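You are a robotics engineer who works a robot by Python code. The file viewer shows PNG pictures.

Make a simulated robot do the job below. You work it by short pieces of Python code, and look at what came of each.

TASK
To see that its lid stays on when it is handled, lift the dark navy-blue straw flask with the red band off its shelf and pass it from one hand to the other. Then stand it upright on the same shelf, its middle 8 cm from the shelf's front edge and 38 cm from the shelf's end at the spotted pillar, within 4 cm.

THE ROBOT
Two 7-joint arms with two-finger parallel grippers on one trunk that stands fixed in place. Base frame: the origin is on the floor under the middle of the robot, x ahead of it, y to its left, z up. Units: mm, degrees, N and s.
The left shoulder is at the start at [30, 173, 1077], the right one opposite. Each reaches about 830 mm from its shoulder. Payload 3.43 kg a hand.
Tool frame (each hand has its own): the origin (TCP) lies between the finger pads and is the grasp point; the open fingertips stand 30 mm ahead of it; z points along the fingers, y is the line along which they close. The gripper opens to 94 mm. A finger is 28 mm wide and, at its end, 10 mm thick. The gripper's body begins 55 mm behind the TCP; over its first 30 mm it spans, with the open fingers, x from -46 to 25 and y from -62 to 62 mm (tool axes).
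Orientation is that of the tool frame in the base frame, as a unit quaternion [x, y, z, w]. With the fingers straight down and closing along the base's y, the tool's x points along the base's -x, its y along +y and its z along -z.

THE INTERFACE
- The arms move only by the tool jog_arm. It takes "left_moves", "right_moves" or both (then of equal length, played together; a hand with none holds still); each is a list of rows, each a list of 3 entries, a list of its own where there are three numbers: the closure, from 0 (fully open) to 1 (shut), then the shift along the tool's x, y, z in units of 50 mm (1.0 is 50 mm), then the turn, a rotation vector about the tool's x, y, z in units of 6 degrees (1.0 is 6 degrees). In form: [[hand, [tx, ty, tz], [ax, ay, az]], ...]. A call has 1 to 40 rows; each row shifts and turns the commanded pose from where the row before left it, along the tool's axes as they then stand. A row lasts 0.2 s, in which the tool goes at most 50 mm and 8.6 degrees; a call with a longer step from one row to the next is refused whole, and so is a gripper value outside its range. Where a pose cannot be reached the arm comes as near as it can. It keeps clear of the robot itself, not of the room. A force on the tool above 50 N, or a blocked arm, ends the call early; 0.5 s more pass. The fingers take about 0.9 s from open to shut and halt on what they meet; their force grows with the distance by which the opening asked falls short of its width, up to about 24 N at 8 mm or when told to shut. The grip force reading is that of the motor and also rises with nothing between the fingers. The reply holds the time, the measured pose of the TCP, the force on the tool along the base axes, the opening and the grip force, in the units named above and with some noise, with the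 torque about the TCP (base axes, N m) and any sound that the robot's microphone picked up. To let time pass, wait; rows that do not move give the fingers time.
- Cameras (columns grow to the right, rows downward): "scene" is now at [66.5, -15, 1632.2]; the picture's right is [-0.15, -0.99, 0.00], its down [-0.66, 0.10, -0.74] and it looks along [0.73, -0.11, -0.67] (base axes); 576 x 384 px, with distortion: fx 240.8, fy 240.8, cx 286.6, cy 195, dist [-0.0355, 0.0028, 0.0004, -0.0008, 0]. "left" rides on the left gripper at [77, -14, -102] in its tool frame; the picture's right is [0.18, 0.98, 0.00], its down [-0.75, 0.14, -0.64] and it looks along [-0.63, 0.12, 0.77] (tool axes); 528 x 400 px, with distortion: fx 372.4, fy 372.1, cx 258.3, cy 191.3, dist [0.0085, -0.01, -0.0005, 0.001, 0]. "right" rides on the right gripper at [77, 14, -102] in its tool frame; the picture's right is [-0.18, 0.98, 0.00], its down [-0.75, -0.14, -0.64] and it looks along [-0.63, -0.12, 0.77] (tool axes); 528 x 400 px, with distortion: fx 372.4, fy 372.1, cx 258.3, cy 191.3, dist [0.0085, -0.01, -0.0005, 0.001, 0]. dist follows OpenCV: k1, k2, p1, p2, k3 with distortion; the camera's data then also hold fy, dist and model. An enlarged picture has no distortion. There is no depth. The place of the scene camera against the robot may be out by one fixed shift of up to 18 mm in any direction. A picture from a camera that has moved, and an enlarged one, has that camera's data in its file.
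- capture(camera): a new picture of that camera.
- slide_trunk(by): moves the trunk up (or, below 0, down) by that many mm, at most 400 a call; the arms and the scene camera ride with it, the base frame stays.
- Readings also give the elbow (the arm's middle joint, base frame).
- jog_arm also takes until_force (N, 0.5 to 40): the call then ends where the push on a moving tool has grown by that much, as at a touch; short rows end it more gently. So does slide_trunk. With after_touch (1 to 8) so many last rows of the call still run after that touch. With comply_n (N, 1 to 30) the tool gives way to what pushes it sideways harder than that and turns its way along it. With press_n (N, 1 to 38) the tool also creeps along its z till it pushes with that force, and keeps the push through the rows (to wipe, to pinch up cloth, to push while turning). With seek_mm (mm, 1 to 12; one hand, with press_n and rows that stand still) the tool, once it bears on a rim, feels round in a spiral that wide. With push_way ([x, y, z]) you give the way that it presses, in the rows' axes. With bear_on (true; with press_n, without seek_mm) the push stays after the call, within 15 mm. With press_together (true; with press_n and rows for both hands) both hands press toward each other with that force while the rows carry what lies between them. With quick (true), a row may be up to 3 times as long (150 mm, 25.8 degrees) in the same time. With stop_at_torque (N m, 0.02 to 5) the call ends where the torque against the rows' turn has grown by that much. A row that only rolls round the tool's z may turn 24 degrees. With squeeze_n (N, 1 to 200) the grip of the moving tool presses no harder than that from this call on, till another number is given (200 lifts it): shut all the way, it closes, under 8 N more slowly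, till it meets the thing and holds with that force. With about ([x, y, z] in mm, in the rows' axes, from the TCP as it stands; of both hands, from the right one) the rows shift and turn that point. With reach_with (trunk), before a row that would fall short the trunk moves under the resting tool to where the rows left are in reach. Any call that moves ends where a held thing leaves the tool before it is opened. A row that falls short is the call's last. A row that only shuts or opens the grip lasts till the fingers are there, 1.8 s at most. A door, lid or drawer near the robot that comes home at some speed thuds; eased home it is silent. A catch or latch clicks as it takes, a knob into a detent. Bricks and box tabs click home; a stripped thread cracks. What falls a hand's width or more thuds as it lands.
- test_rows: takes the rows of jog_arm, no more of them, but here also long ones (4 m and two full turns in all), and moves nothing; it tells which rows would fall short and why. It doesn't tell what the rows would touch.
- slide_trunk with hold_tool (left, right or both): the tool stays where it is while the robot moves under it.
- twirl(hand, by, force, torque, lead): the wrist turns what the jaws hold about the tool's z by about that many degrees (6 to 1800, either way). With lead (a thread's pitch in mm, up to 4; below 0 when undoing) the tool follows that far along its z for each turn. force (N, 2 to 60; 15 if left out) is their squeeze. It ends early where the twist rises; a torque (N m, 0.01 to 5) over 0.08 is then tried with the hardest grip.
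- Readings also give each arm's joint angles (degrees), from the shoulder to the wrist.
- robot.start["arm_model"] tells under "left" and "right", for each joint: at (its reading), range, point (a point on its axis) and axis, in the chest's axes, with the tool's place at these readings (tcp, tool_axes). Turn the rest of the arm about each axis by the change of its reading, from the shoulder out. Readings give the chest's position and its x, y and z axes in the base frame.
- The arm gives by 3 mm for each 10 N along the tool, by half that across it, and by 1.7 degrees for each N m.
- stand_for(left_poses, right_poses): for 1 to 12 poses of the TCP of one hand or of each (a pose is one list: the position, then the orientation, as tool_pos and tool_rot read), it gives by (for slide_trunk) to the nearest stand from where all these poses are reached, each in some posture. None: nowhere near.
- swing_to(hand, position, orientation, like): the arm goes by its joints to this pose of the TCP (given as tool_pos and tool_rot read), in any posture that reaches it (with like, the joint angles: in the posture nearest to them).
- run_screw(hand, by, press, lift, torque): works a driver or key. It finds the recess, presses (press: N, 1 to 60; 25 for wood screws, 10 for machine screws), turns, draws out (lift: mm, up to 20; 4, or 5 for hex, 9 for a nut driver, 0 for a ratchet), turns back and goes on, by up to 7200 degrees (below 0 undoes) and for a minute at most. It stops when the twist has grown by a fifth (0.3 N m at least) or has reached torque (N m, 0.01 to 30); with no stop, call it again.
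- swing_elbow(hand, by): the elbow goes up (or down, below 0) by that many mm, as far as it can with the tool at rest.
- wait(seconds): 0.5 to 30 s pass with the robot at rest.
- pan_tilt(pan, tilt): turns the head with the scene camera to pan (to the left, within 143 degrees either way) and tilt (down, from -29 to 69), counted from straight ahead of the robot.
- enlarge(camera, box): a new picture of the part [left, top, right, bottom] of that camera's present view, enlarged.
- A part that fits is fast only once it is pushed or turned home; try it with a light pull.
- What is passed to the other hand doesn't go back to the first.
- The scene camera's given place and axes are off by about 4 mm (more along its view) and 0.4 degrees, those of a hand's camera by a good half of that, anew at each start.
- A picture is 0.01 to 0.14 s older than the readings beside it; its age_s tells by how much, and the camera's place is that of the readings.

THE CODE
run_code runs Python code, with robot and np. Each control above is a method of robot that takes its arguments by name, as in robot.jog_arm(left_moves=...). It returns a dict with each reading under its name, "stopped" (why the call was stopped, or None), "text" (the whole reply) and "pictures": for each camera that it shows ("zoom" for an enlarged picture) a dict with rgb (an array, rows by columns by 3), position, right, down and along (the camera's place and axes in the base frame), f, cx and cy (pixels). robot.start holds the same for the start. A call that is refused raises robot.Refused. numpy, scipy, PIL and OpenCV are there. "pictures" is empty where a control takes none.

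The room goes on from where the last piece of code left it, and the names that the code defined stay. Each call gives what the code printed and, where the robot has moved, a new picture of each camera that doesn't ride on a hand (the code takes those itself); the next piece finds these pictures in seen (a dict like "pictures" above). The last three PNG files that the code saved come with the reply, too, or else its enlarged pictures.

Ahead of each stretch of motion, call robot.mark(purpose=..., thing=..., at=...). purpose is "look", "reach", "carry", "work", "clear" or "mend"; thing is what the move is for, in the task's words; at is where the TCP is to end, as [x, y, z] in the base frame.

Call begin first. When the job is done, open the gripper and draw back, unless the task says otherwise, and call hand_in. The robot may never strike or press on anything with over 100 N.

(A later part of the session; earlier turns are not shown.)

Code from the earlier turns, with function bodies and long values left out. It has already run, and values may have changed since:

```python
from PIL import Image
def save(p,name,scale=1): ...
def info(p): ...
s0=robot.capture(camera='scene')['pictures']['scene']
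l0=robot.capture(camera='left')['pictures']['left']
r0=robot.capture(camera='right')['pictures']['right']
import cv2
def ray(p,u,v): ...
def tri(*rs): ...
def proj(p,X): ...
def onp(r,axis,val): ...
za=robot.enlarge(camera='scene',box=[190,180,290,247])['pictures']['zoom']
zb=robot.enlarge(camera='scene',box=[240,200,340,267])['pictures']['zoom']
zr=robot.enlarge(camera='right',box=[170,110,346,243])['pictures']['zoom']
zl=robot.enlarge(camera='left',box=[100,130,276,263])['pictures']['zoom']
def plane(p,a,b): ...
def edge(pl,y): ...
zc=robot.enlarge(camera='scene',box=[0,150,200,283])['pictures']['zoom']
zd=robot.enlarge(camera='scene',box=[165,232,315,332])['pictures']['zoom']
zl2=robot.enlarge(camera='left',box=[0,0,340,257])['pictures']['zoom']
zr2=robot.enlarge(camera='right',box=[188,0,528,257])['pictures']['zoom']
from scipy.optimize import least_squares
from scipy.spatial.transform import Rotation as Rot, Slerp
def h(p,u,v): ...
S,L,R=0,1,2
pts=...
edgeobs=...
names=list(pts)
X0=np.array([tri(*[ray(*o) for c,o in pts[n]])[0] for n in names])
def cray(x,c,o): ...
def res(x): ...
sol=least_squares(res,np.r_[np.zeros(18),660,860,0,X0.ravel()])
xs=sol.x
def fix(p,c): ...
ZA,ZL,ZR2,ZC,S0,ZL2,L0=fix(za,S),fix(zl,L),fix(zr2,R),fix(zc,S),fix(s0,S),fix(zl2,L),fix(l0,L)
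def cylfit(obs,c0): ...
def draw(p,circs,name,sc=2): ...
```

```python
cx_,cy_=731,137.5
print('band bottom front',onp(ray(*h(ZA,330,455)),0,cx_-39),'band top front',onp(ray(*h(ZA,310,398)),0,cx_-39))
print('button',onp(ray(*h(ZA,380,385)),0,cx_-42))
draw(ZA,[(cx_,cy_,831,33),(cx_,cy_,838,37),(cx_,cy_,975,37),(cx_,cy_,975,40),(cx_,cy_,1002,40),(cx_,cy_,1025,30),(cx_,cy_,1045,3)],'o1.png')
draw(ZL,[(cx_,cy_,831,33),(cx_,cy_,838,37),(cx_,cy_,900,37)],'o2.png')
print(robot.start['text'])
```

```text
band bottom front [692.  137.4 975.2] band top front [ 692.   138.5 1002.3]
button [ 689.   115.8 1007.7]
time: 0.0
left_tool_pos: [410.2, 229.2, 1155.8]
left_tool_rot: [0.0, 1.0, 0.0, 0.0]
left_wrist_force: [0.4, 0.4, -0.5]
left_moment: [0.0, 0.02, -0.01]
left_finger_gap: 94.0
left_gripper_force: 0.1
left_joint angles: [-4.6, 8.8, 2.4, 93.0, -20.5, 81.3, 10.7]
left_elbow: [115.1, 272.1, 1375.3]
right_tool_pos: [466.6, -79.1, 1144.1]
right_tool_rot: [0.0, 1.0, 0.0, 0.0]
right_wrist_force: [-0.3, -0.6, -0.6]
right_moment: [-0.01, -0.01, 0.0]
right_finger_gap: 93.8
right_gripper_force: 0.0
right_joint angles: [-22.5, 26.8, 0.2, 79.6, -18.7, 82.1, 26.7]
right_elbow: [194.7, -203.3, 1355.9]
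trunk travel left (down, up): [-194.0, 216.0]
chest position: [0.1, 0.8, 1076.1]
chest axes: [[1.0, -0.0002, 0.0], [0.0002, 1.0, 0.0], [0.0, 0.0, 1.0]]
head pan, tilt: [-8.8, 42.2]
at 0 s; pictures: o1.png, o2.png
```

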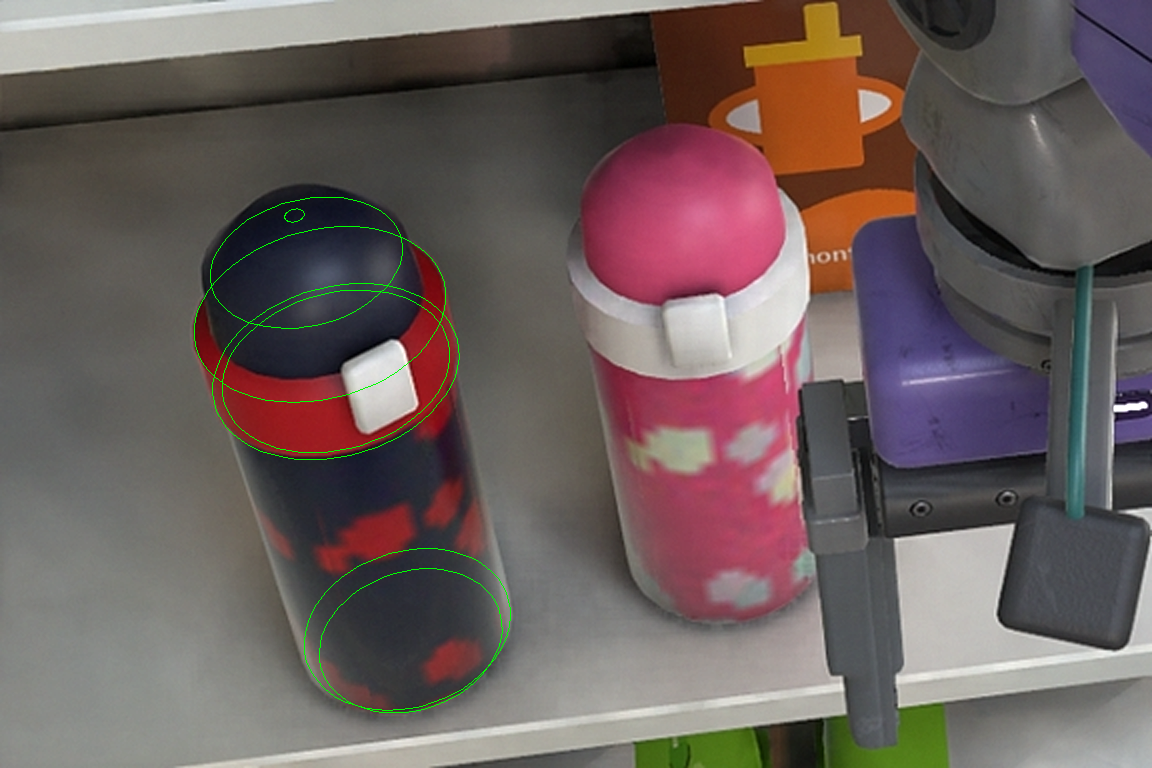

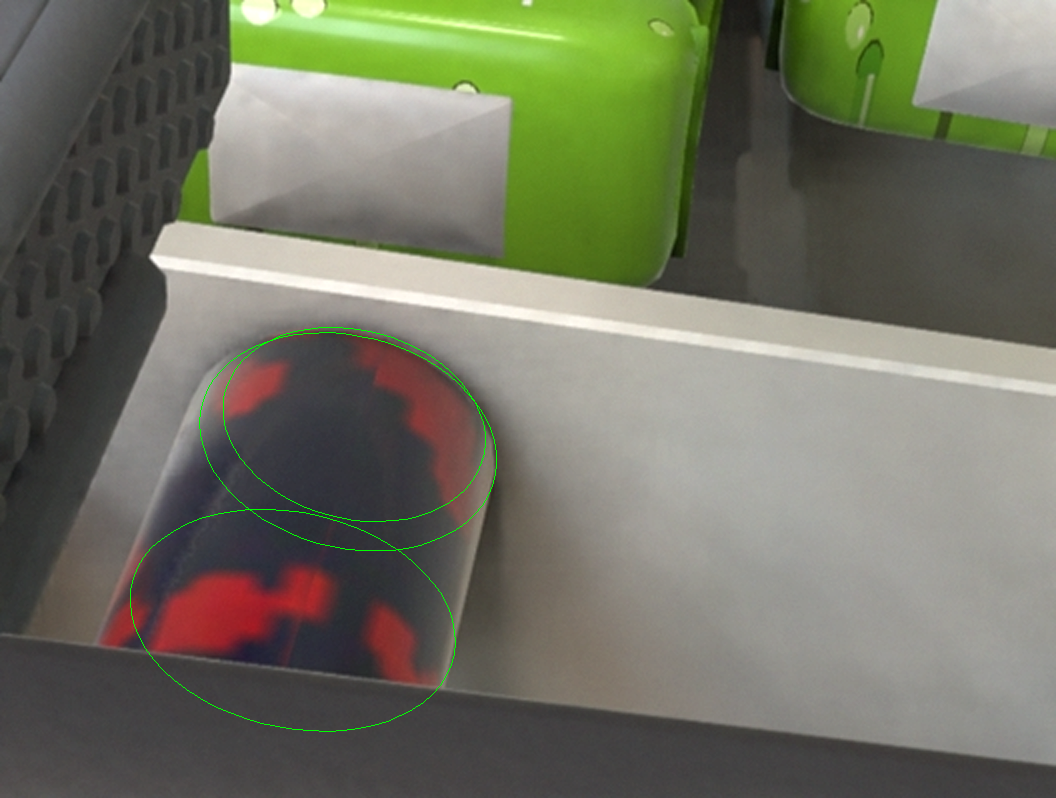

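```python
AM=robot.start['arm_model']
def fk(hand,q,chest=np.array([0.1,0.8,1076.1])):
    m=AM[hand];Rm=np.eye(3);t=np.zeros(3);P=[]
    for i in range(7):
        p=np.array(m['point'][i]);a=np.array(m['axis'][i]);a=a/np.linalg.norm(a)
        P.append(Rm@p+t+chest)
        Ri=Rot.from_rotvec(a*np.radians(q[i]-m['at'][i])).as_matrix()
        t=t+Rm@(p-Ri@p);Rm=Rm@Ri
    return Rm@np.array(m['tcp'])+t+chest,Rot.from_matrix(Rm@np.array(m['tool_axes']).T),np.array(P)
def ik(hand,p,r,q0,w=0.05):
    lo,hi=np.array(AM[hand]['range']).T
    def f(q):
        a,b,_=fk(hand,q);return np.r_[a-p,np.degrees((b*r.inv()).as_rotvec())*4,w*(q-q0)]
    s=least_squares(f,np.clip(q0,lo+.1,hi-.1),bounds=(lo,hi));return s.x,np.linalg.norm(s.fun[:6])
def hor(yaw,pitch=0):
    # fingers level (pitch: down), camera below
    return Rot.from_euler('z',yaw,degrees=True)*Rot.from_euler('y',90+pitch,degrees=True)
def dirv(yaw): return np.array([np.cos(np.radians(yaw)),np.sin(np.radians(yaw)),0])
def pose(st,hand): return np.array(st[hand+'_tool_pos'],float),Rot.from_quat(st[hand+'_tool_rot'])
def ease(n): 
    t=np.arange(1,n+1)/n; return 0.35*t+0.65*(3*t**2-2*t**3)
def path(a,b,n,ctrl=None,rend=1.0):
    sl=Slerp([0,1],Rot.concatenate([a[1],b[1]]));out=[]
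    for s in ease(n):
        p=(1-s)*a[0]+s*b[0] if ctrl is None else (1-s)**2*a[0]+2*s*(1-s)*np.array(ctrl)+s*s*b[0]
        out.append((p,sl(min(1,s/rend))))
    return out
def rows(a,poses,g):
    out=[];p,r=a
    for i,(p2,r2) in enumerate(poses):
        out.append([float(g if np.isscalar(g) else g[i]),(r.inv().apply(p2-p)/50).tolist(),(np.degrees((r.inv()*r2).as_rotvec())/6).tolist()]);p,r=p2,r2
    return out
def sim(hand,q,poses,every=2):
    q=np.array(q,float)
    for i,(p,r) in enumerate(poses):
        q,e=ik(hand,p,r,q)
        if i%every==0 or i==len(poses)-1: print(i,p.round(),q.round(),round(e,1),'elbow',fk(hand,q)[2][3].round())
    return q
st=robot.start
print(hor(0).as_matrix().round(2))
F=np.array([729,137,874.]);YR=25
G=(F-5*dirv(YR),hor(YR));PRE=(F-135*dirv(YR),hor(YR))
H=np.array([520,50,915.])
a=pose(st,'right')
P1=path(a,PRE,18);P2=path(PRE,G,6);P3=path(G,(H,hor(50)),10)
sim('right',st['right_joint angles'],P1+P2+P3)
print(robot.test_rows(right_moves=rows(a,P1+P2+P3,0))['text'])
b=pose(st,'left');HL=H+[0,0,73]
Q1=path(b,(HL-120*dirv(-45),hor(-45)),18);Q2=path(Q1[-1],(HL,hor(-45)),6);Q3=path(Q2[-1],(np.array([766,169,947.]),hor(-15)),12)
sim('left',st['left_joint angles'],Q1+Q2+Q3)
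print(robot.test_rows(left_moves=rows(b,Q1+Q2+Q3,0))['text'])
```

```text
[[ 0.  0.  1.]
 [ 0.  1.  0.]
 [-1.  0.  0.]]
0 [ 470.  -75. 1137.] [-23.  26.   0.  81. -19.  79.  27.] 0.0 elbow [ 191. -204. 1356.]
2 [ 482.  -62. 1115.] [-23.  25.   0.  89. -22.  66.  28.] 0.0 elbow [ 184. -206. 1359.]
4 [ 497.  -44. 1085.] [-24.  24.  -1.  98. -28.  49.  32.] 0.0 elbow [ 181. -206. 1361.]
6 [ 516.  -23. 1048.] [-29.  26.  -7. 107. -40.  27.  43.] 0.0 elbow [ 185. -191. 1361.]
8 [ 537.    0. 1009.] [-54.  39. -41. 114. -40.  -5.  52.] 0.1 elbow [ 180.  -96. 1353.]
10 [557.  24. 970.] [-60.  58. -52. 116. -21. -33.  44.] 0.0 elbow [ 195.   -6. 1301.]
12 [576.  45. 933.] [-59.  72. -51. 113.  -5. -52.  39.] 0.0 elbow [ 218.   39. 1234.]
14 [592.  63. 903.] [-55.  84. -49. 106.   6. -64.  35.] 0.0 elbow [ 237.   57. 1173.]
16 [603.  76. 881.] [-52.  91. -48.  98.  13. -70.  32.] 0.0 elbow [ 250.   60. 1128.]
18 [619.  86. 874.] [-50.  94. -48.  92.  14. -70.  30.] 0.0 elbow [ 257.   56. 1110.]
20 [666. 107. 874.] [-45.  97. -49.  77.  14. -60.  28.] 0.0 elbow [ 273.   42. 1090.]
22 [712. 129. 874.] [-39. 101. -50.  58.  15. -49.  25.] 0.0 elbow [ 292.   18. 1059.]
24 [714. 130. 876.] [-38. 100. -50.  57.  12. -49.  27.] 0.0 elbow [ 294.   16. 1059.]
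26 [674. 114. 884.] [-42.  96. -50.  74.   5. -61.  33.] 0.0 elbow [ 283.   29. 1091.]
28 [622.  92. 894.] [-46.  92. -51.  91.  -2. -76.  37.] 0.0 elbow [ 273.   38. 1119.]
30 [570.  71. 905.] [-48.  89. -53. 104.  -8. -90.  38.] 0.0 elbow [ 267.   41. 1135.]
32 [531.  55. 913.] [ -49.   89.  -55.  112.  -12. -100.   39.] 0.0 elbow [ 264.   43. 1142.]
33 [520.  50. 915.] [ -49.   89.  -56.  114.  -14. -103.   39.] 0.0 elbow [ 263.   43. 1143.]
every row is in reach
0 [ 411.  227. 1152.] [ -4.   8.   3.  95. -20.  78.  10.] 0.0 elbow [ 107.  275. 1374.]
2 [ 413.  219. 1138.] [ -3.   4.   2. 103. -18.  67.   7.] 0.0 elbow [  87.  279. 1378.]
4 [ 416.  208. 1119.] [ -2.  -0.   1. 112. -15.  51.  -0.] 0.0 elbow [  64.  283. 1380.]
6 [ 419.  196. 1096.] [ -1.  -3.  -2. 123.  -4.  32. -15.] 0.0 elbow [  47.  286. 1380.]
8 [ 423.  182. 1072.] [ -7.  -3. -13. 133.  38.  16. -66.] 0.2 elbow [  48.  291. 1378.]
10 [ 426.  168. 1047.] [  -3.    3.  -18.  140.  101.   28. -140.] 0.1 elbow [  81.  291. 1374.]
12 [ 430.  156. 1025.] [   2.   14.  -20.  142.  113.   51. -163.] 0.0 elbow [ 140.  293. 1357.]
14 [ 432.  145. 1006.] [  -5.   28.  -32.  141.  114.   74. -172.] 0.1 elbow [ 208.  271. 1329.]
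16 [435. 137. 992.] [ -18.   46.  -50.  138.  118.  100. -172.] 0.1 elbow [ 274.  198. 1288.]
18 [444. 126. 988.] [ -20.   51.  -51.  136.  122.  105. -171.] 0.0 elbow [ 289.  175. 1272.]
20 [478.  92. 988.] [ -24.   52.  -46.  131.  129.   99. -168.] 0.0 elbow [ 287.  155. 1272.]
22 [511.  59. 988.] [ -27.   54.  -43.  125.  135.   93. -165.] 0.0 elbow [ 288.  136. 1269.]
24 [530.  55. 986.] [ -26.   55.  -42.  122.  137.   91. -163.] 0.0 elbow [ 291.  133. 1264.]
26 [567.  72. 980.] [ -24.   57.  -41.  116.  141.   87. -161.] 0.0 elbow [ 300.  137. 1252.]
28 [616.  96. 972.] [ -21.   60.  -40.  106.  146.   81. -158.] 0.0 elbow [ 312.  142. 1233.]
30 [670. 123. 963.] [ -17.   65.  -39.   95.  152.   74. -155.] 0.0 elbow [ 326.  148. 1207.]
32 [719. 147. 955.] [ -14.   69.  -38.   82.  156.   65. -153.] 0.0 elbow [ 338.  154. 1177.]
34 [756. 164. 949.] [ -11.   73.  -38.   71.  160.   58. -153.] 0.0 elbow [ 346.  160. 1150.]
35 [766. 169. 947.] [ -10.   75.  -37.   67.  161.   55. -152.] 0.0 elbow [ 348.  162. 1141.]
every row is in reach
at 0 s; pictures: scene
```

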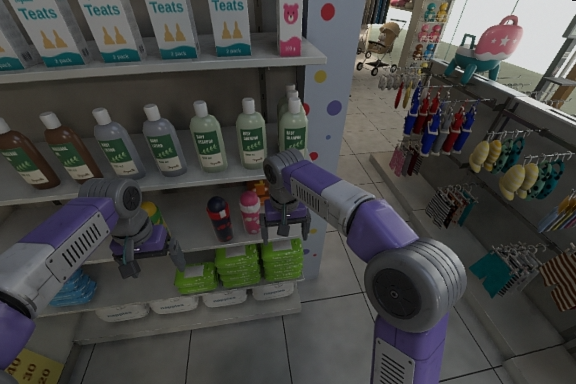

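```python
def ik3(hand,p,r,q3,q0):
    lo,hi=np.array(AM[hand]['range']).T
    def f(q):
        a,b,_=fk(hand,q);return np.r_[a-p,np.degrees((b*r.inv()).as_rotvec())*4,(q[2]-q3)]
    q0=np.array(q0,float);q0[2]=q3
    s=least_squares(f,np.clip(q0,lo+.1,hi-.1),bounds=(lo,hi));return s.x,np.linalg.norm(s.fun)
H=np.array([560,20,930.])
for nm,hand,ps in[('PRE','right',PRE),('G','right',G),('H','right',(H,hor(45))),('LPRE','left',(H+[0,0,73]-120*dirv(-45),hor(-45))),('LH','left',(H+[0,0,73],hor(-45))),('LT','left',(np.array([766,169,947.]),hor(-15)))]:
    print(nm)
    for q3 in(-40,-20,0,20,40,60,80):
        q,e=ik3(hand,*ps,q3,[0,70,0,90,0,-60,0])
        print('  ',q.round(),round(e,1),fk(hand,q)[2][3].round())
```

```text
PRE
   [-45.  88. -40.  95.  10. -74.  22.] 0.0 [ 274.   33. 1133.]
   [-29.  79. -20.  95.  -1. -75.   2.] 0.0 [ 318.  -45. 1153.]
   [-12.  76.   0.  95. -12. -73. -17.] 0.0 [ 344. -122. 1140.]
   [  4.  79.  20.  95. -21. -68. -35.] 0.0 [ 353. -193. 1099.]
   [ 20.  88.  40.  95. -29. -60. -54.] 0.0 [ 341. -251. 1029.]
   [ 34. 105.  60.  95. -34. -48. -79.] 0.0 [ 302. -276.  932.]
   [ 40. 118.  72.  95. -33. -39. -98.] 7.9 [ 265. -263.  872.]
G
   [-33.  99. -40.  51.  10. -46.  17.] 0.0 [ 308.   -6. 1057.]
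   [-24.  94. -20.  51.  -1. -47.   3.] 0.0 [ 326.  -41. 1066.]
   [-15.  92.   0.  51. -12. -46. -11.] 0.0 [ 340.  -77. 1060.]
   [ -6.  94.  20.  51. -22. -43. -25.] 0.0 [ 346. -111. 1040.]
   [  2.  99.  40.  51. -32. -38. -39.] 0.0 [ 345. -137. 1009.]
   [  9. 106.  60.  51. -41. -32. -54.] 0.0 [ 336. -150.  972.]
   [ 12. 115.  80.  51. -47. -24. -70.] 0.0 [ 321. -148.  934.]
H
   [-32.  71. -40. 110. -29. -90.  21.] 0.0 [ 307.  -61. 1202.]
   [-16.  62. -20. 110. -40. -80.   6.] 0.0 [ 322. -147. 1214.]
   [  1.  60.  -0. 110. -46. -69.  -7.] 0.0 [ 326. -222. 1199.]
   [ 18.  62.  20. 110. -51. -56. -19.] 0.0 [ 320. -289. 1162.]
   [ 34.  71.  40. 110. -53. -42. -34.] 0.0 [ 303. -347. 1098.]
   [ 48.  88.  60. 110. -43. -24. -63.] 0.0 [ 268. -378.  996.]
   [  58.  114.   80.  110.   25.  -17. -153.] 0.0 [ 216. -342.  871.]
LPRE
   [-17.  44. -40. 132. -57. -92.   9.] 0.0 [ 270.  200. 1292.]
   [  0.  38. -20. 132. -61. -81.   2.] 0.0 [ 254.  266. 1292.]
   [ 18.  36.  -0. 132. -64. -70.  -3.] 0.0 [ 237.  319. 1279.]
   [ 35.  38.  20. 132. -66. -60.  -8.] 0.0 [ 219.  367. 1255.]
   [ 53.  44.  40. 132. -67. -47. -15.] 0.0 [ 197.  416. 1213.]
   [ 68.  59.  60. 132. -64. -29. -29.] 0.0 [ 165.  464. 1132.]
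   [  79.   88.   80.  132.   23.  -11. -131.] 0.0 [126. 468. 976.]
LH
   [-30.  55. -40. 115. -41. -84.  21.] 0.0 [ 285.  117. 1269.]
   [-14.  48. -20. 115. -47. -73.  10.] 0.0 [ 287.  191. 1273.]
   [  2.  46.  -0. 115. -51. -63.   0.] 0.0 [ 286.  253. 1259.]
   [ 19.  48.  20. 115. -53. -53.  -9.] 0.0 [ 282.  309. 1230.]
   [ 35.  55.  40. 115. -53. -41. -22.] 0.0 [ 274.  362. 1180.]
   [ 48.  70.  60. 115. -44. -25. -46.] 0.0 [ 258.  404. 1093.]
   [  57.   94.   80.  115.   17.  -17. -127.] 0.0 [233. 400. 962.]
LT
   [-11.  76. -40.  67. -18. -56.  29.] 0.0 [ 348.  156. 1139.]
   [ -1.  70. -20.  67. -26. -51.  16.] 0.0 [ 345.  205. 1147.]
   [  9.  69.  -0.  67. -34. -46.   3.] 0.0 [ 339.  251. 1138.]
   [ 20.  70.  20.  67. -40. -39. -10.] 0.0 [ 330.  292. 1115.]
   [ 30.  76.  40.  67. -44. -31. -25.] 0.0 [ 318.  323. 1078.]
   [ 38.  85.  60.  67. -44. -22. -45.] 0.0 [ 305.  340. 1028.]
   [ 42.  97.  80.  67. -30. -14. -80.] 0.0 [292. 335. 972.]
at 0 s; pictures: none, as the robot has not moved
```

```python
def swingcheck(hand,q0,q1):
    for s in np.linspace(0,1,11):
        q=(1-s)*np.array(q0)+s*np.array(q1);p,r,P=fk(hand,q)
        tips=np.array([p+r.apply([x,y,30]) for x in(-14,14) for y in(-57,57)])
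        print(round(s,1),p.round(),'tip xmax',tips[:,0].max().round(),'wrist',P[5].round(),'elbow',P[3].round())
YR=22
PRE=(F-150*dirv(YR)+[0,0,6],hor(YR))
qpre,e=ik3('right',*PRE,10,[0,70,0,90,0,-60,0]);print(qpre.round(),PRE[0])
swingcheck('right',st['right_joint angles'],qpre)
LPRE=(H+[0,0,73]-130*dirv(-45),hor(-45))
ql,e=ik3('left',*LPRE,5,[0,70,0,90,0,-60,0]);print(ql.round())
swingcheck('left',st['left_joint angles'],ql)
```

```text
[ -6.  76.  10. 100. -11. -76. -27.] [589.92242181  80.80901099 880.        ]
0.0 [ 466.  -78. 1142.] tip xmax 480.0 wrist [ 466.  -78. 1347.] elbow [ 194. -202. 1355.]
0.1 [ 508.  -41. 1095.] tip xmax 532.0 wrist [ 483.  -62. 1298.] elbow [ 216. -193. 1341.]
0.2 [ 543.   -6. 1053.] tip xmax 577.0 wrist [ 494.  -49. 1247.] elbow [ 238. -185. 1325.]
0.3 [ 572.   27. 1016.] tip xmax 614.0 wrist [ 500.  -38. 1196.] elbow [ 259. -177. 1306.]
0.4 [593.  55. 983.] tip xmax 642.0 wrist [ 500.  -28. 1145.] elbow [ 277. -171. 1286.]
0.5 [608.  78. 956.] tip xmax 662.0 wrist [ 495.  -20. 1095.] elbow [ 295. -166. 1264.]
0.6 [617.  95. 933.] tip xmax 674.0 wrist [ 485.  -14. 1047.] elbow [ 310. -161. 1240.]
0.7 [620. 103. 915.] tip xmax 678.0 wrist [ 471.   -8. 1000.] elbow [ 323. -157. 1215.]
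0.8 [617. 103. 900.] tip xmax 674.0 wrist [451.  -4. 957.] elbow [ 334. -154. 1188.]
0.9 [607.  96. 889.] tip xmax 661.0 wrist [427.   0. 916.] elbow [ 343. -152. 1160.]
1.0 [590.  81. 880.] tip xmax 639.0 wrist [400.   4. 880.] elbow [ 349. -150. 1132.]
[ 24.  35.   5. 133. -66. -68.  -4.]
0.0 [ 411.  231. 1156.] tip xmax 425.0 wrist [ 410.  231. 1361.] elbow [ 114.  274. 1373.]
0.1 [ 451.  240. 1116.] tip xmax 472.0 wrist [ 421.  234. 1319.] elbow [ 129.  276. 1368.]
0.2 [ 487.  246. 1081.] tip xmax 515.0 wrist [ 427.  237. 1277.] elbow [ 143.  279. 1362.]
0.3 [ 515.  245. 1049.] tip xmax 551.0 wrist [ 428.  242. 1235.] elbow [ 157.  283. 1354.]
0.4 [ 535.  237. 1022.] tip xmax 578.0 wrist [ 425.  246. 1194.] elbow [ 170.  288. 1346.]
0.5 [ 547.  221. 1000.] tip xmax 596.0 wrist [ 417.  250. 1155.] elbow [ 182.  294. 1336.]
0.6 [549. 200. 983.] tip xmax 603.0 wrist [ 404.  254. 1119.] elbow [ 193.  301. 1326.]
0.7 [541. 174. 975.] tip xmax 599.0 wrist [ 388.  256. 1085.] elbow [ 204.  309. 1315.]
0.8 [523. 148. 975.] tip xmax 584.0 wrist [ 369.  258. 1054.] elbow [ 213.  317. 1303.]
0.9 [498. 126. 984.] tip xmax 560.0 wrist [ 347.  258. 1027.] elbow [ 221.  327. 1290.]
1.0 [ 468.  112. 1003.] tip xmax 530.0 wrist [ 323.  257. 1003.] elbow [ 228.  336. 1276.]
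at 0 s; pictures: none, as the robot has not moved
```

```python
PRE=(F-185*dirv(YR)+[0,0,20],hor(YR,15))
qpre,e=ik3('right',*PRE,8,[0,70,0,90,0,-60,0]);print(qpre.round(),PRE[0])
swingcheck('right',st['right_joint angles'],qpre)
robot.mark(purpose='reach',thing='dark navy-blue straw flask with the red band',at=(F-5*dirv(YR)).round().tolist())
st=robot.swing_to(hand='right',position=PRE[0].tolist(),orientation=PRE[1].as_quat().tolist(),like=qpre.tolist())
print(st['text'])
r1=robot.capture(camera='right')['pictures']['right'];print(info(r1))
circ=lambda x,y,z:[(x,y,z,33),(x,y,z+7,37.3),(x,y,z+144,39),(x,y,z+171,40)]
draw(r1,circ(729,137,831),'r1.png')
```

```text
[-11.  63.   8. 113.   2. -64. -28.] [557.47098691  67.69778022 894.        ]
0.0 [ 466.  -78. 1142.] tip xmax 480.0 wrist [ 466.  -78. 1347.] elbow [ 194. -202. 1355.]
0.1 [ 496.  -41. 1099.] tip xmax 520.0 wrist [ 476.  -63. 1302.] elbow [ 211. -195. 1345.]
0.2 [ 521.   -6. 1060.] tip xmax 553.0 wrist [ 482.  -50. 1257.] elbow [ 227. -188. 1333.]
0.3 [ 540.   26. 1026.] tip xmax 579.0 wrist [ 482.  -40. 1211.] elbow [ 243. -182. 1321.]
0.4 [555.  53. 996.] tip xmax 600.0 wrist [ 479.  -30. 1167.] elbow [ 258. -177. 1307.]
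0.5 [566.  74. 970.] tip xmax 616.0 wrist [ 470.  -23. 1124.] elbow [ 272. -172. 1292.]
0.6 [572.  87. 949.] tip xmax 626.0 wrist [ 458.  -17. 1083.] elbow [ 285. -167. 1277.]
0.7 [575.  93. 930.] tip xmax 631.0 wrist [ 442.  -13. 1044.] elbow [ 297. -163. 1260.]
0.8 [574.  92. 915.] tip xmax 630.0 wrist [ 422.  -10. 1008.] elbow [ 309. -159. 1242.]
0.9 [568.  83. 903.] tip xmax 623.0 wrist [399.  -7. 976.] elbow [ 319. -156. 1223.]
1.0 [557.  68. 894.] tip xmax 609.0 wrist [374.  -6. 947.] elbow [ 327. -153. 1204.]
time: 3.9
left_tool_pos: [410.1, 229.2, 1155.7]
left_tool_rot: [0.0, 1.0, 0.0, 0.0]
left_wrist_force: [0.6, -0.3, 0.0]
left_moment: [0.02, -0.03, -0.01]
left_finger_gap: 94.0
left_gripper_force: 0.0
left_joint angles: [-4.6, 8.8, 2.4, 93.1, -20.5, 81.3, 10.7]
left_elbow: [115.1, 272.1, 1375.3]
right_tool_pos: [557.0, 66.4, 894.3]
right_tool_rot: [-0.152, 0.778, 0.116, 0.599]
right_wrist_force: [-0.2, -0.1, -0.7]
right_moment: [0.0, 0.01, 0.0]
right_finger_gap: 93.8
right_gripper_force: 0.1
right_joint angles: [-11.7, 63.5, 7.1, 112.6, 1.7, -64.4, -27.0]
right_elbow: [326.0, -152.1, 1207.0]
trunk travel left (down, up): [-194.0, 216.0]
chest position: [0.1, 0.7, 1076.2]
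chest axes: [[1.0, 0.0, 0.0], [0.0, 1.0, 0.0001], [0.0, -0.0001, 1.0]]
head pan, tilt: [-8.8, 42.2]
{'position': [442.4, 35.8, 846.2], 'right': [-0.3259, 0.9288, 0.1764], 'down': [-0.3427, -0.2899, 0.8936], 'along': [0.8811, 0.2307, 0.4127], 'f': 372.4, 'cx': 258.3, 'cy': 191.3, 'fy': 372.1, 'dist': [0.0085, -0.01, -0.0005, 0.001, 0.0], 'model': 'radial', 'age_s': 0.046}
at 4 s; pictures: scene, r1.png
```

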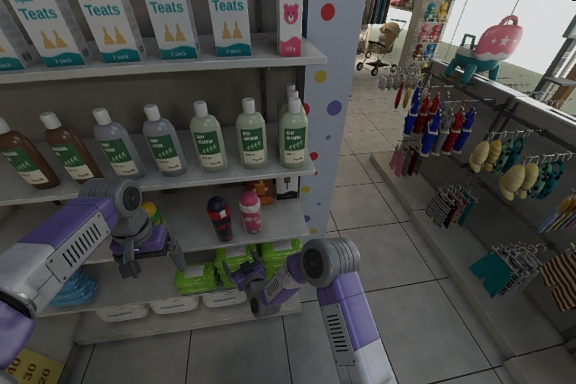

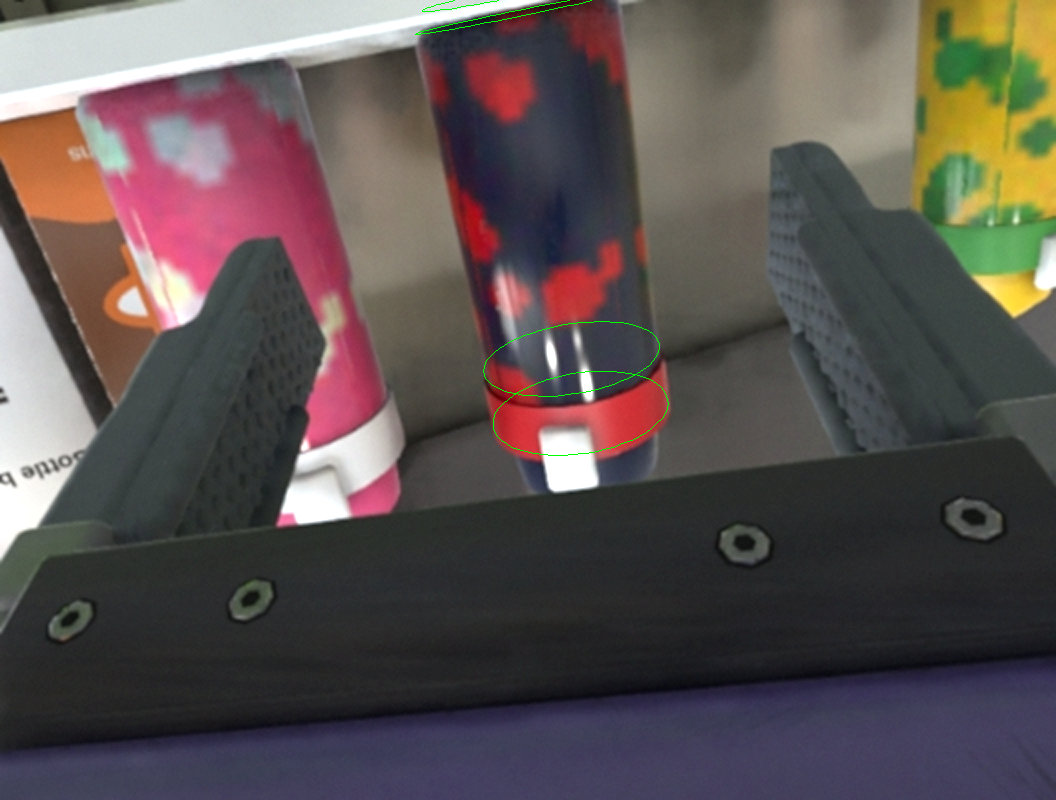

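```python
ze=robot.enlarge(camera='right',box=[0,0,330,250])['pictures']['zoom']
im=cv2.resize(ze['rgb'],None,fx=2,fy=2,interpolation=cv2.INTER_CUBIC)
for y in range(-60,160,20):
    u,v=(proj(ze,[686,y,831])[0]+.5)*2-.5; cv2.circle(im,(int(u),int(v)),2,(0,255,0),-1)
Image.fromarray(im).save('ze.png')
print(cylfit([h(ZA,236,450),h(ZA,298,650),h(ZA,461,400),h(ZA,511,610),h(ZL,198,390),h(ZL,102,640),h(ZL,494,470),h(ZL,446,680),h(r1,418,60),h(r1,482,365),h(r1,623,20),h(r1,659,340)],[730,140,35]))
print('button',tri(ray(*h(ZA,380,387)),ray(*h(r1,569,460))))
zf=robot.enlarge(camera='scene',box=[190,165,325,255])['pictures']['zoom']; save(zf,'zf.png',2)
```

```text
(array([728. , 137.1,  37.7]), array([-0.3,  0.4, -0.8, -0.5, -0.1, -0.8, -0.5, -0.4,  0.7,  1.4,  0. ,
        0.8]))
button (array([ 692.4,  116.6, 1003.4]), [0.1, 0.1])
at 4 s; pictures: ze.png, zf.png
```

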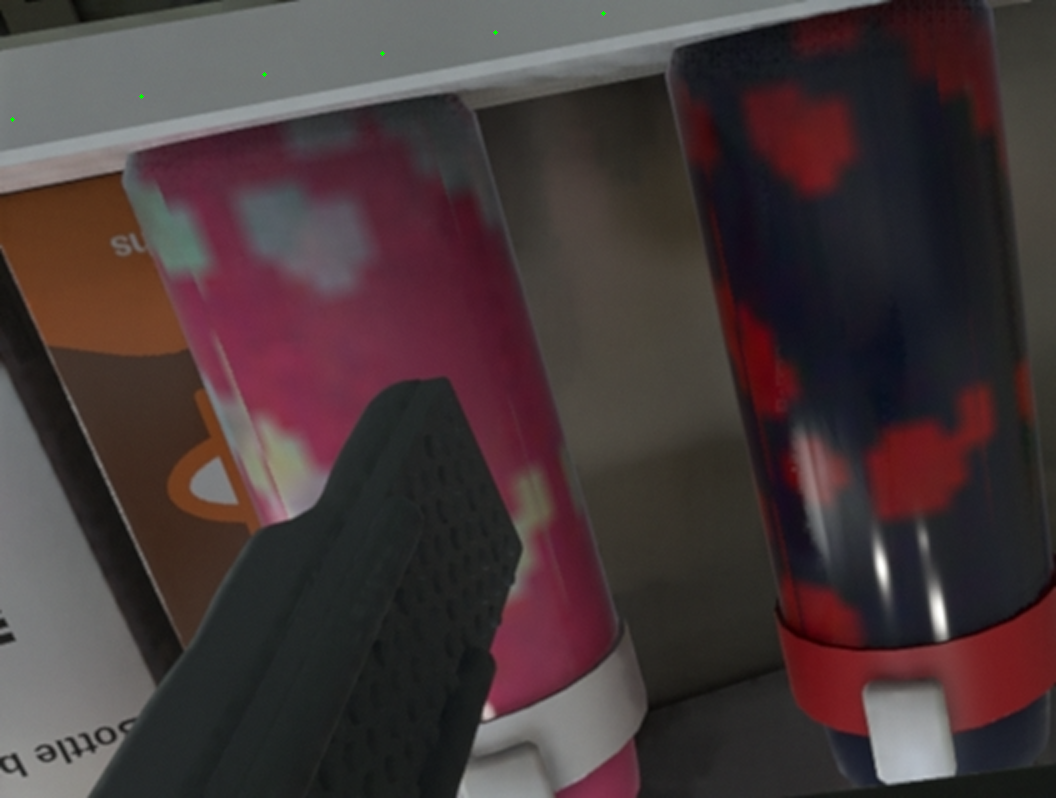

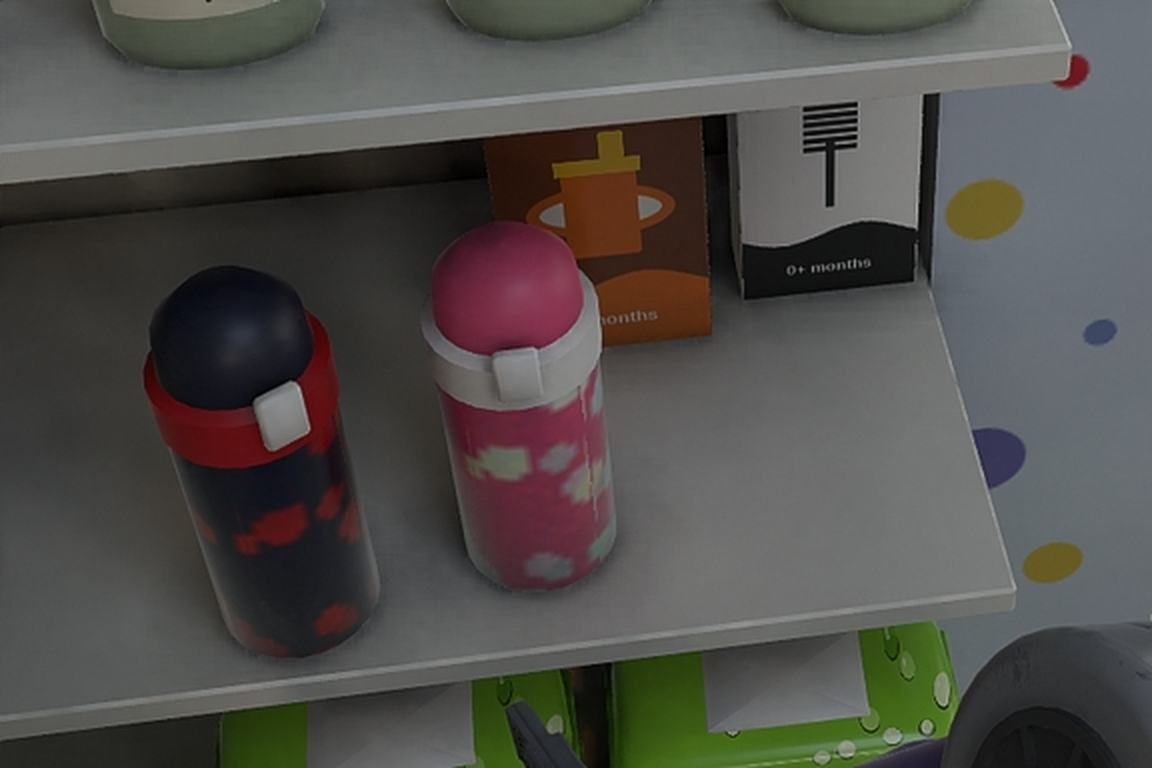

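```python
edgeobs+= [(R,h(ze,5,158)),(R,h(ze,500,72)),(R,h(ze,800,16))]
pts['btn']=[(S,h(za,380,387)),(R,h(r1,569,460))]
pts['fl'].append((R,h(ze,976,410)))
pts['c3'].append((S,h(zf,1015,591)))
# hand camera errors are fixed in the tool frame: carry them over to the new pose
Rrel=pose(st,'right')[1]*Rot.from_quat([0,1,0,0]).inv()
def cray(x,c,o):
    p,d=ray(*o);t=x[c*6:c*6+3];w=np.radians(x[c*6+3:c*6+6])
    if o[0] is ze or o[0] is r1: t=Rrel.apply(t);w=Rrel.apply(w)
    return p+t,Rot.from_rotvec(w).apply(d)
names=list(pts)
X0=np.array([tri(*[ray(*o) for c,o in pts[n]])[0] for n in names])
sol=least_squares(res,np.r_[np.zeros(18),680,835,0,X0.ravel()],loss='soft_l1');xs=sol.x
print(sol.cost,xs[:18].reshape(3,6).round(2),xs[18:21])
for n,X in zip(names,xs[21:].reshape(-1,3)):
    if n in('c1','c2','c3','btn','fl'):print(n,X.round(1))
ZA,ZL,ZF=fix(za,S),fix(zl,L),fix(zf,S)
R1=dict(r1);R1['position']=np.array(r1['position'])+Rrel.apply(xs[12:15])
for k in('right','down','along'):R1[k]=Rot.from_rotvec(Rrel.apply(np.radians(xs[15:18]))).apply(r1[k])
print(cylfit([h(ZA,236,450),h(ZA,298,650),h(ZA,461,400),h(ZA,511,610),h(ZL,198,390),h(ZL,102,640),h(ZL,494,470),h(ZL,446,680),h(R1,418,60),h(R1,482,365),h(R1,623,20),h(R1,659,340)],[730,140,35]))
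print('pink',cylfit([h(ZA,596,380),h(ZA,627,560),h(ZF,604,380),h(ZF,618,520),h(R1,78,125),h(R1,150,310),h(R1,302,90),h(R1,385,385)],[750,20,35]))
print('end',onp(ray(*h(ZF,1015,591)),2,xs[19]),onp(ray(*h(ZF,932,292)),2,xs[19]))
print('band bottom',onp(ray(*h(R1,570,406)),0,727-37))
```

```text
15.308527559772543 [[ 6.2  -4.34  5.53 -0.01  0.28  0.07]
 [-2.91  0.52 -0.44 -0.06  0.06  0.09]
 [ 0.96  0.05  1.08 -0.08 -0.15  0.09]] [ 6.79689978e+02  8.39296830e+02 -5.67010370e-03]
c2 [ 680.9 -208.3  461.5]
c1 [ 680.8 -208.3  106.3]
c3 [ 681.  -208.6  839.3]
fl [690.4 145.3 926.7]
btn [ 691.   116.1 1005.2]
(array([727.1, 136.9,  37.7]), array([ 0. ,  0.7, -1.2, -0.9, -0. , -0.8, -0.6, -0.4,  1.2,  1.7, -0.4,
        0.7]))
pink (array([741.5,  18.6,  37.6]), array([-0.2,  0.5,  0.2, -0.1, -0.5,  0.4, -0.3, -0. ]))
end [ 679.5 -208.2  839.3] [ 895.4 -208.6  839.3]
band bottom [690.  119.9 981. ]
at 4 s; pictures: none, as the robot has not moved
```

```python
ZS=839.3
F=np.array([727,137,ZS+43]);G=(F-4*dirv(YR),hor(YR))
a=pose(st,'right')
P=path(a,G,11,ctrl=F-110*dirv(YR),rend=0.55)
rw=rows(a,P,0)
print(robot.test_rows(right_moves=rw)['text'])
robot.mark(purpose='reach',thing='dark navy-blue straw flask with the red band',at=G[0].round().tolist())
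st=robot.jog_arm(right_moves=rw);print(st['text'],G[0])
r2=robot.capture(camera='right')['pictures']['right'];save(r2,'r2.png',2)
zg=robot.enlarge(camera='scene',box=[180,185,300,265])['pictures']['zoom']; save(zg,'zg.png',2)
zh=robot.enlarge(camera='left',box=[100,130,276,263])['pictures']['zoom']; save(zh,'zh.png',1.5)
```

```text
every row is in reach
time: 6.5
left_tool_pos: [410.1, 229.2, 1155.8]
left_tool_rot: [0.0, 1.0, 0.0, 0.0]
left_wrist_force: [0.5, -0.4, 0.2]
left_moment: [0.02, -0.01, 0.0]
left_finger_gap: 94.0
left_gripper_force: 0.0
left_joint angles: [-4.6, 8.8, 2.4, 93.1, -20.5, 81.3, 10.7]
left_elbow: [115.1, 272.1, 1375.3]
right_tool_pos: [725.6, 138.1, 881.9]
right_tool_rot: [-0.135, 0.696, 0.136, 0.692]
right_wrist_force: [-0.3, 0.2, -0.9]
right_moment: [0.0, 0.02, 0.0]
right_finger_gap: 93.8
right_gripper_force: 0.1
right_joint angles: [-13.9, 92.1, 6.5, 51.4, -8.5, -45.4, -20.0]
right_elbow: [341.3, -83.1, 1058.7]
right joints allow a turn about the tool's z of: [250.0, -220.0]
trunk travel left (down, up): [-194.0, 216.0]
chest position: [0.1, 0.8, 1076.3]
chest axes: [[1.0, 0.0, 0.0], [0.0, 1.0, 0.0], [0.0, 0.0, 1.0]]
head pan, tilt: [-8.8, 42.2] [723.29126458 135.50157363 882.3       ]
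at 6 s; pictures: scene, r2.png, zg.png, zh.png
```

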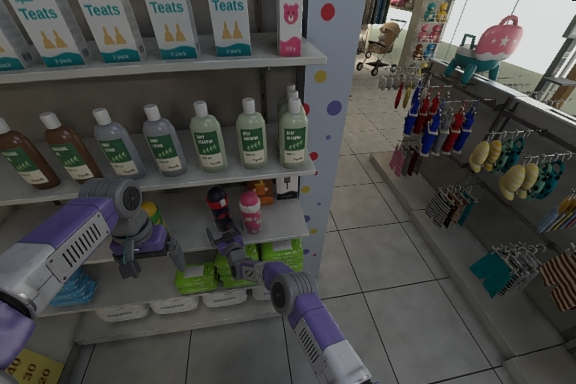

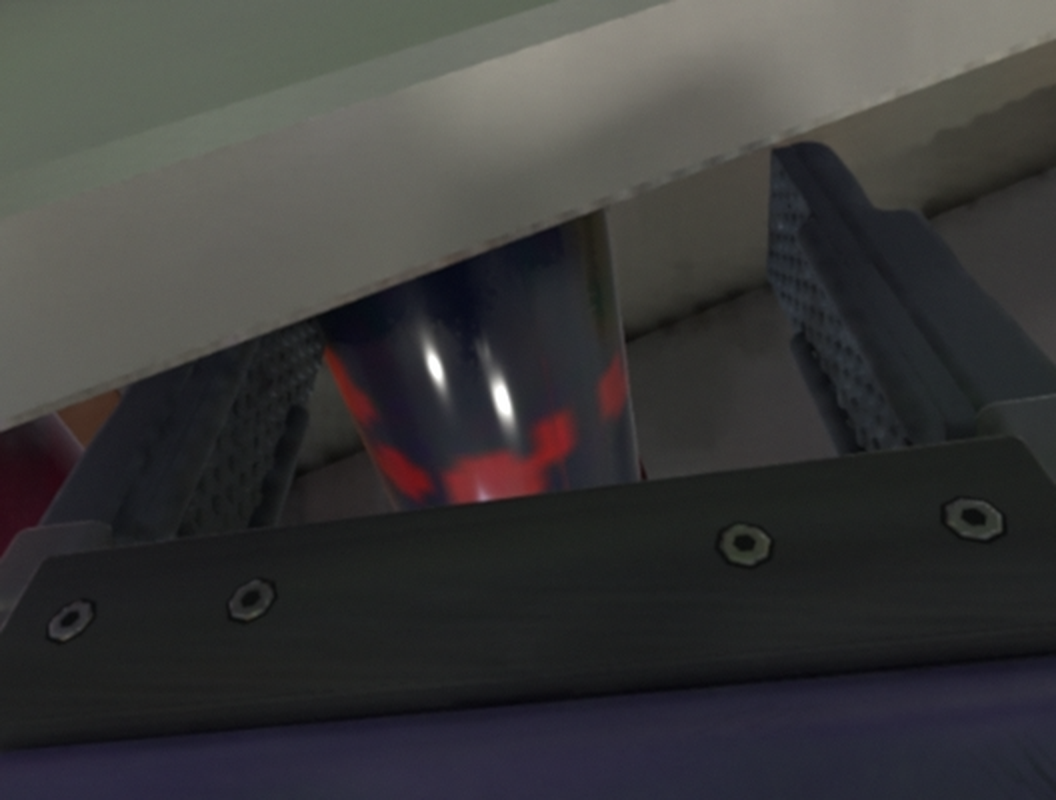

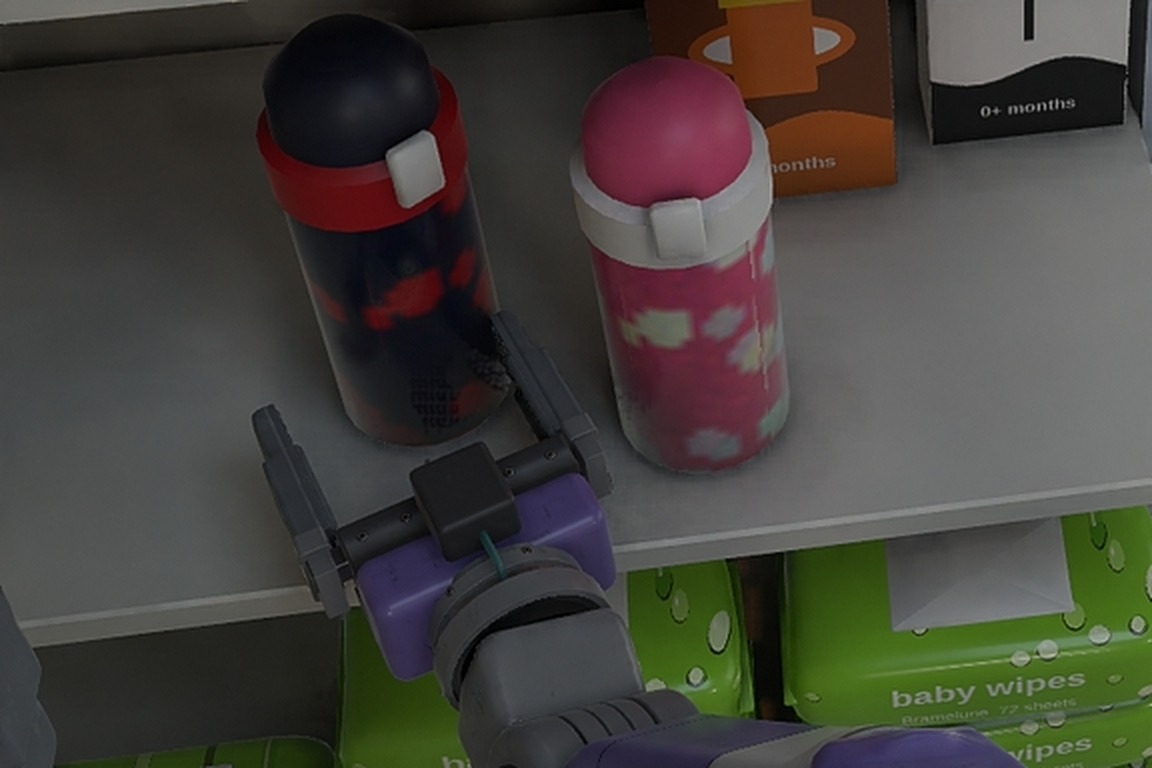

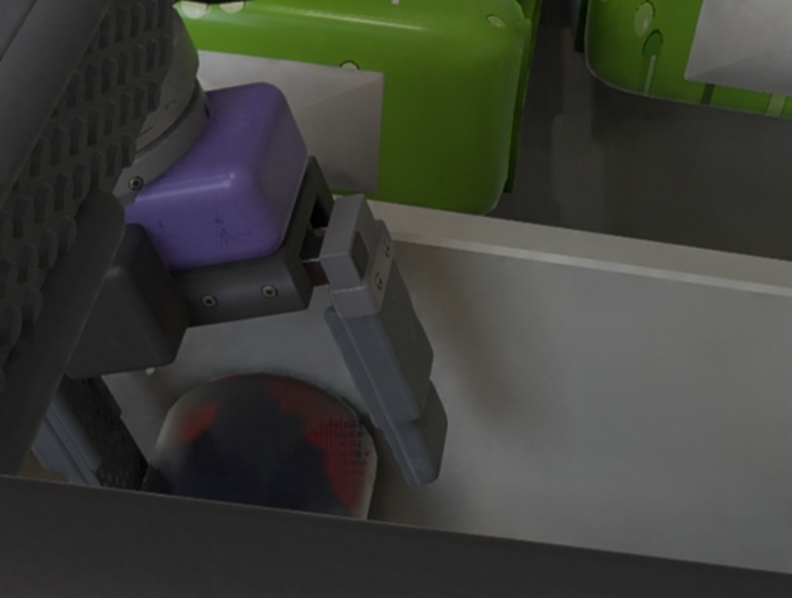

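```python
print({k:v for k,v in st.items() if 'sound' in k or k=='stopped'})
zg2=robot.enlarge(camera='scene',box=[180,180,300,260])['pictures']['zoom']
ZG,ZH,ZG2=fix(zg,S),fix(zh,L),fix(zg2,S)
def fixhand(p,c,r):
    Rr=r*Rot.from_quat([0,1,0,0]).inv();q=dict(p);q['position']=np.array(p['position'])+Rr.apply(xs[c*6:c*6+3])
    for k in('right','down','along'):q[k]=Rot.from_rotvec(Rr.apply(np.radians(xs[c*6+3:c*6+6]))).apply(p[k])
    return q
R2=fixhand(r2,R,pose(st,'right')[1])
obs=[h(ZG,289,225),h(ZG,343,400),h(ZG,469,185),h(ZG,494,300),h(R2,330,360),h(R2,398,508),h(R2,607,215),h(R2,640,470),(ZH,377/1.5,470/1.5),(ZH,368/1.5,517/1.5),(ZH,156/1.5,445/1.5)]
c,e=cylfit(obs,[775,140,37]);print(c,e)
print('base front',onp(ray(*h(ZG,420,446)),2,ZS),onp(ray(ZH,258/1.5,374/1.5),2,ZS))
circ=lambda x,y,z:[(x,y,z,33),(x,y,z+7,37.3),(x,y,z+142,39),(x,y,z+167,40)]
draw(ZG2,circ(c[0],c[1],ZS)+circ(741.5,18.6,ZS),'o1.png')
# camera housing of the right hand, seen at the start: corners of its back face, in the tool frame
ZB=fix(zb,S);p0=np.array([466.3,-78.8,1143.5]);r0_=Rot.from_quat([0,1,0,0])
al=np.array([-0.63,-0.12,0.77]);cpos=np.array([77,14,-102.])
for back in(15,25,35):
    out=[]
    for uv in[(445,268),(578,290),(553,422),(423,396)]:
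        o,d=ray(*h(ZB,*uv));o=r0_.inv().apply(o-p0);d=r0_.inv().apply(d)
        t=((cpos-back*al-o)@al)/(d@al);out.append((o+t*d).round())
    print(back,out,np.mean(out,0),cpos-back*al)
```

```text
{'stopped': None}
[780.3 142.7  37.1] [-0.1 -0.1 -0.1 -0.7  0.4 -0.2 -0.6  0.   0.2  0.5  0.7]
base front [748.1 145.8 839.3] [748.7 136.4 839.3]
15 [array([  74.,   26., -122.]), array([  81.,    3., -120.]), array([  98.,   10., -105.]), array([  91.,   33., -108.])] [  86.     18.   -113.75] [  86.45   15.8  -113.55]
25 [array([  81.,   27., -130.]), array([  87.,    5., -128.]), array([ 104.,   11., -113.]), array([  97.,   33., -115.])] [  92.25   19.   -121.5 ] [  92.75   17.   -121.25]
35 [array([  87.,   28., -137.]), array([  94.,    6., -135.]), array([ 110.,   12., -121.]), array([ 103.,   34., -123.])] [  98.5   20.  -129. ] [  99.05   18.2  -128.95]
at 6 s; pictures: o1.png
```

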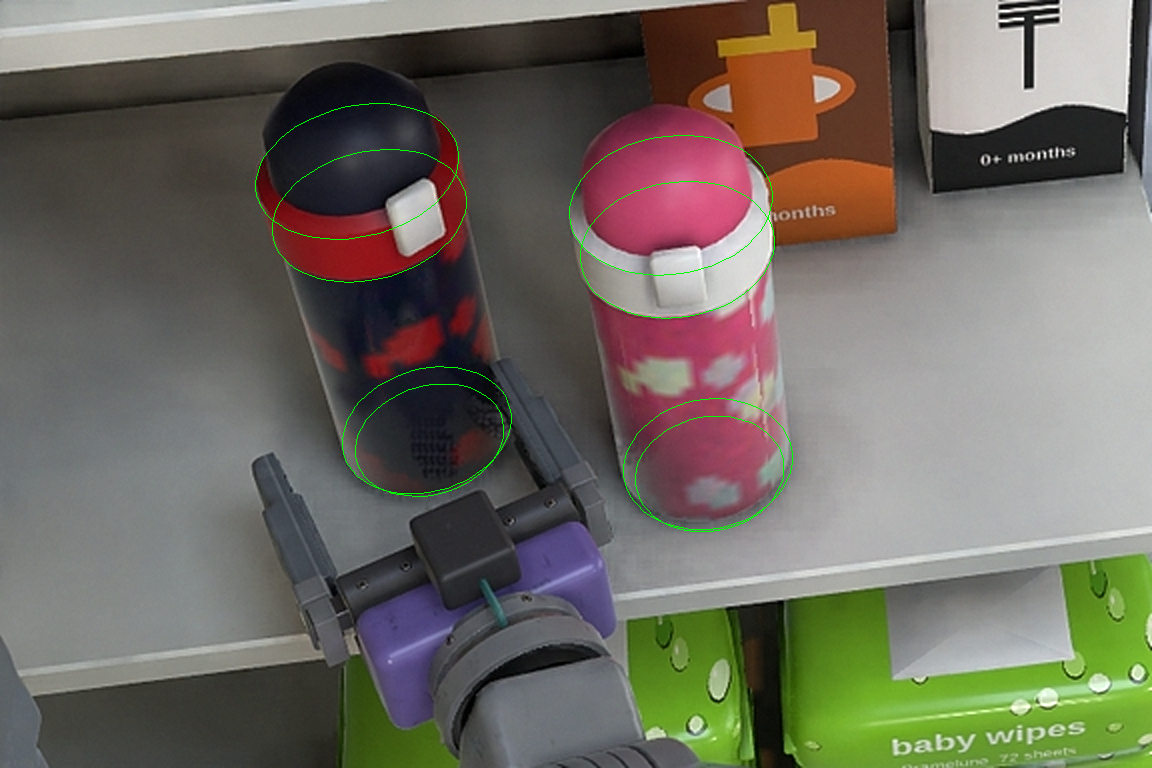

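```python
F2=np.array([780.5,142.7,ZS+112]);Y2=10
def clear(p,r,c,rad,gap=94):
    v=r.inv().apply(np.array([c[0],c[1],p[2]])-p);y,z_=abs(v[1]),v[2]
    boxes=[(gap/2,gap/2+15,-55,30),(0,62,-85,-55),(0,55,-110,-85),(0,45,-260,-110)]
    return round(min(np.hypot(max(y0-y,0,y-y1),max(z0-z_,0,z_-z1)) for y0,y1,z0,z1 in boxes)-rad,1)
a=pose(st,'right')
A1=(F2-48*dirv(Y2),hor(Y2));G2=(F2-5*dirv(Y2),hor(Y2))
P=path(a,A1,7,ctrl=[726,133,900]);P2=path(A1,G2,5)
for p,r in P+P2:print(p.round(),clear(p,r,F2,37),clear(p,r,(741.5,18.6),40))
print(robot.test_rows(right_moves=rows(a,P+P2,0))['text'])
for dz in(0,-60,-110):
    for ps in(A1,G2):
        q,e=ik3('right',ps[0]-[0,0,dz],ps[1],6,st['right_joint angles']);print(dz,q.round(),round(e,1))
print(robot.stand_for(right_poses=[G2[0].tolist()+G2[1].as_quat().tolist()])['text'])
```

```text
[726. 137. 885.] 2.8 14.4
[726. 136. 892.] 5.3 14.0
[727. 135. 902.] 8.1 13.5
[728. 134. 915.] 10.4 13.2
[730. 134. 930.] 12.0 13.1
[732. 134. 943.] 12.9 13.3
[733. 134. 951.] 13.3 13.4
[739. 135. 951.] 11.5 13.4
[749. 137. 951.] 10.0 13.4
[760. 139. 951.] 10.0 13.4
[770. 141. 951.] 10.0 13.4
[776. 142. 951.] 10.0 13.4
every row is in reach
0 [-20.  85.   6.  55.  15. -48. -36.] 0.0
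0 [-21. 101.   6.  18.  23. -29. -45.] 0.0
-60 [-22.  77.   6.  59.  20. -46. -39.] 0.0
-60 [-22.  89.   6.  33.  25. -33. -46.] 0.0
-110 [-24.  72.   6.  61.  24. -43. -43.] 0.0
-110 [-23.  83.   6.  37.  30. -31. -52.] 0.0
by: None
at 6 s; pictures: scene
```

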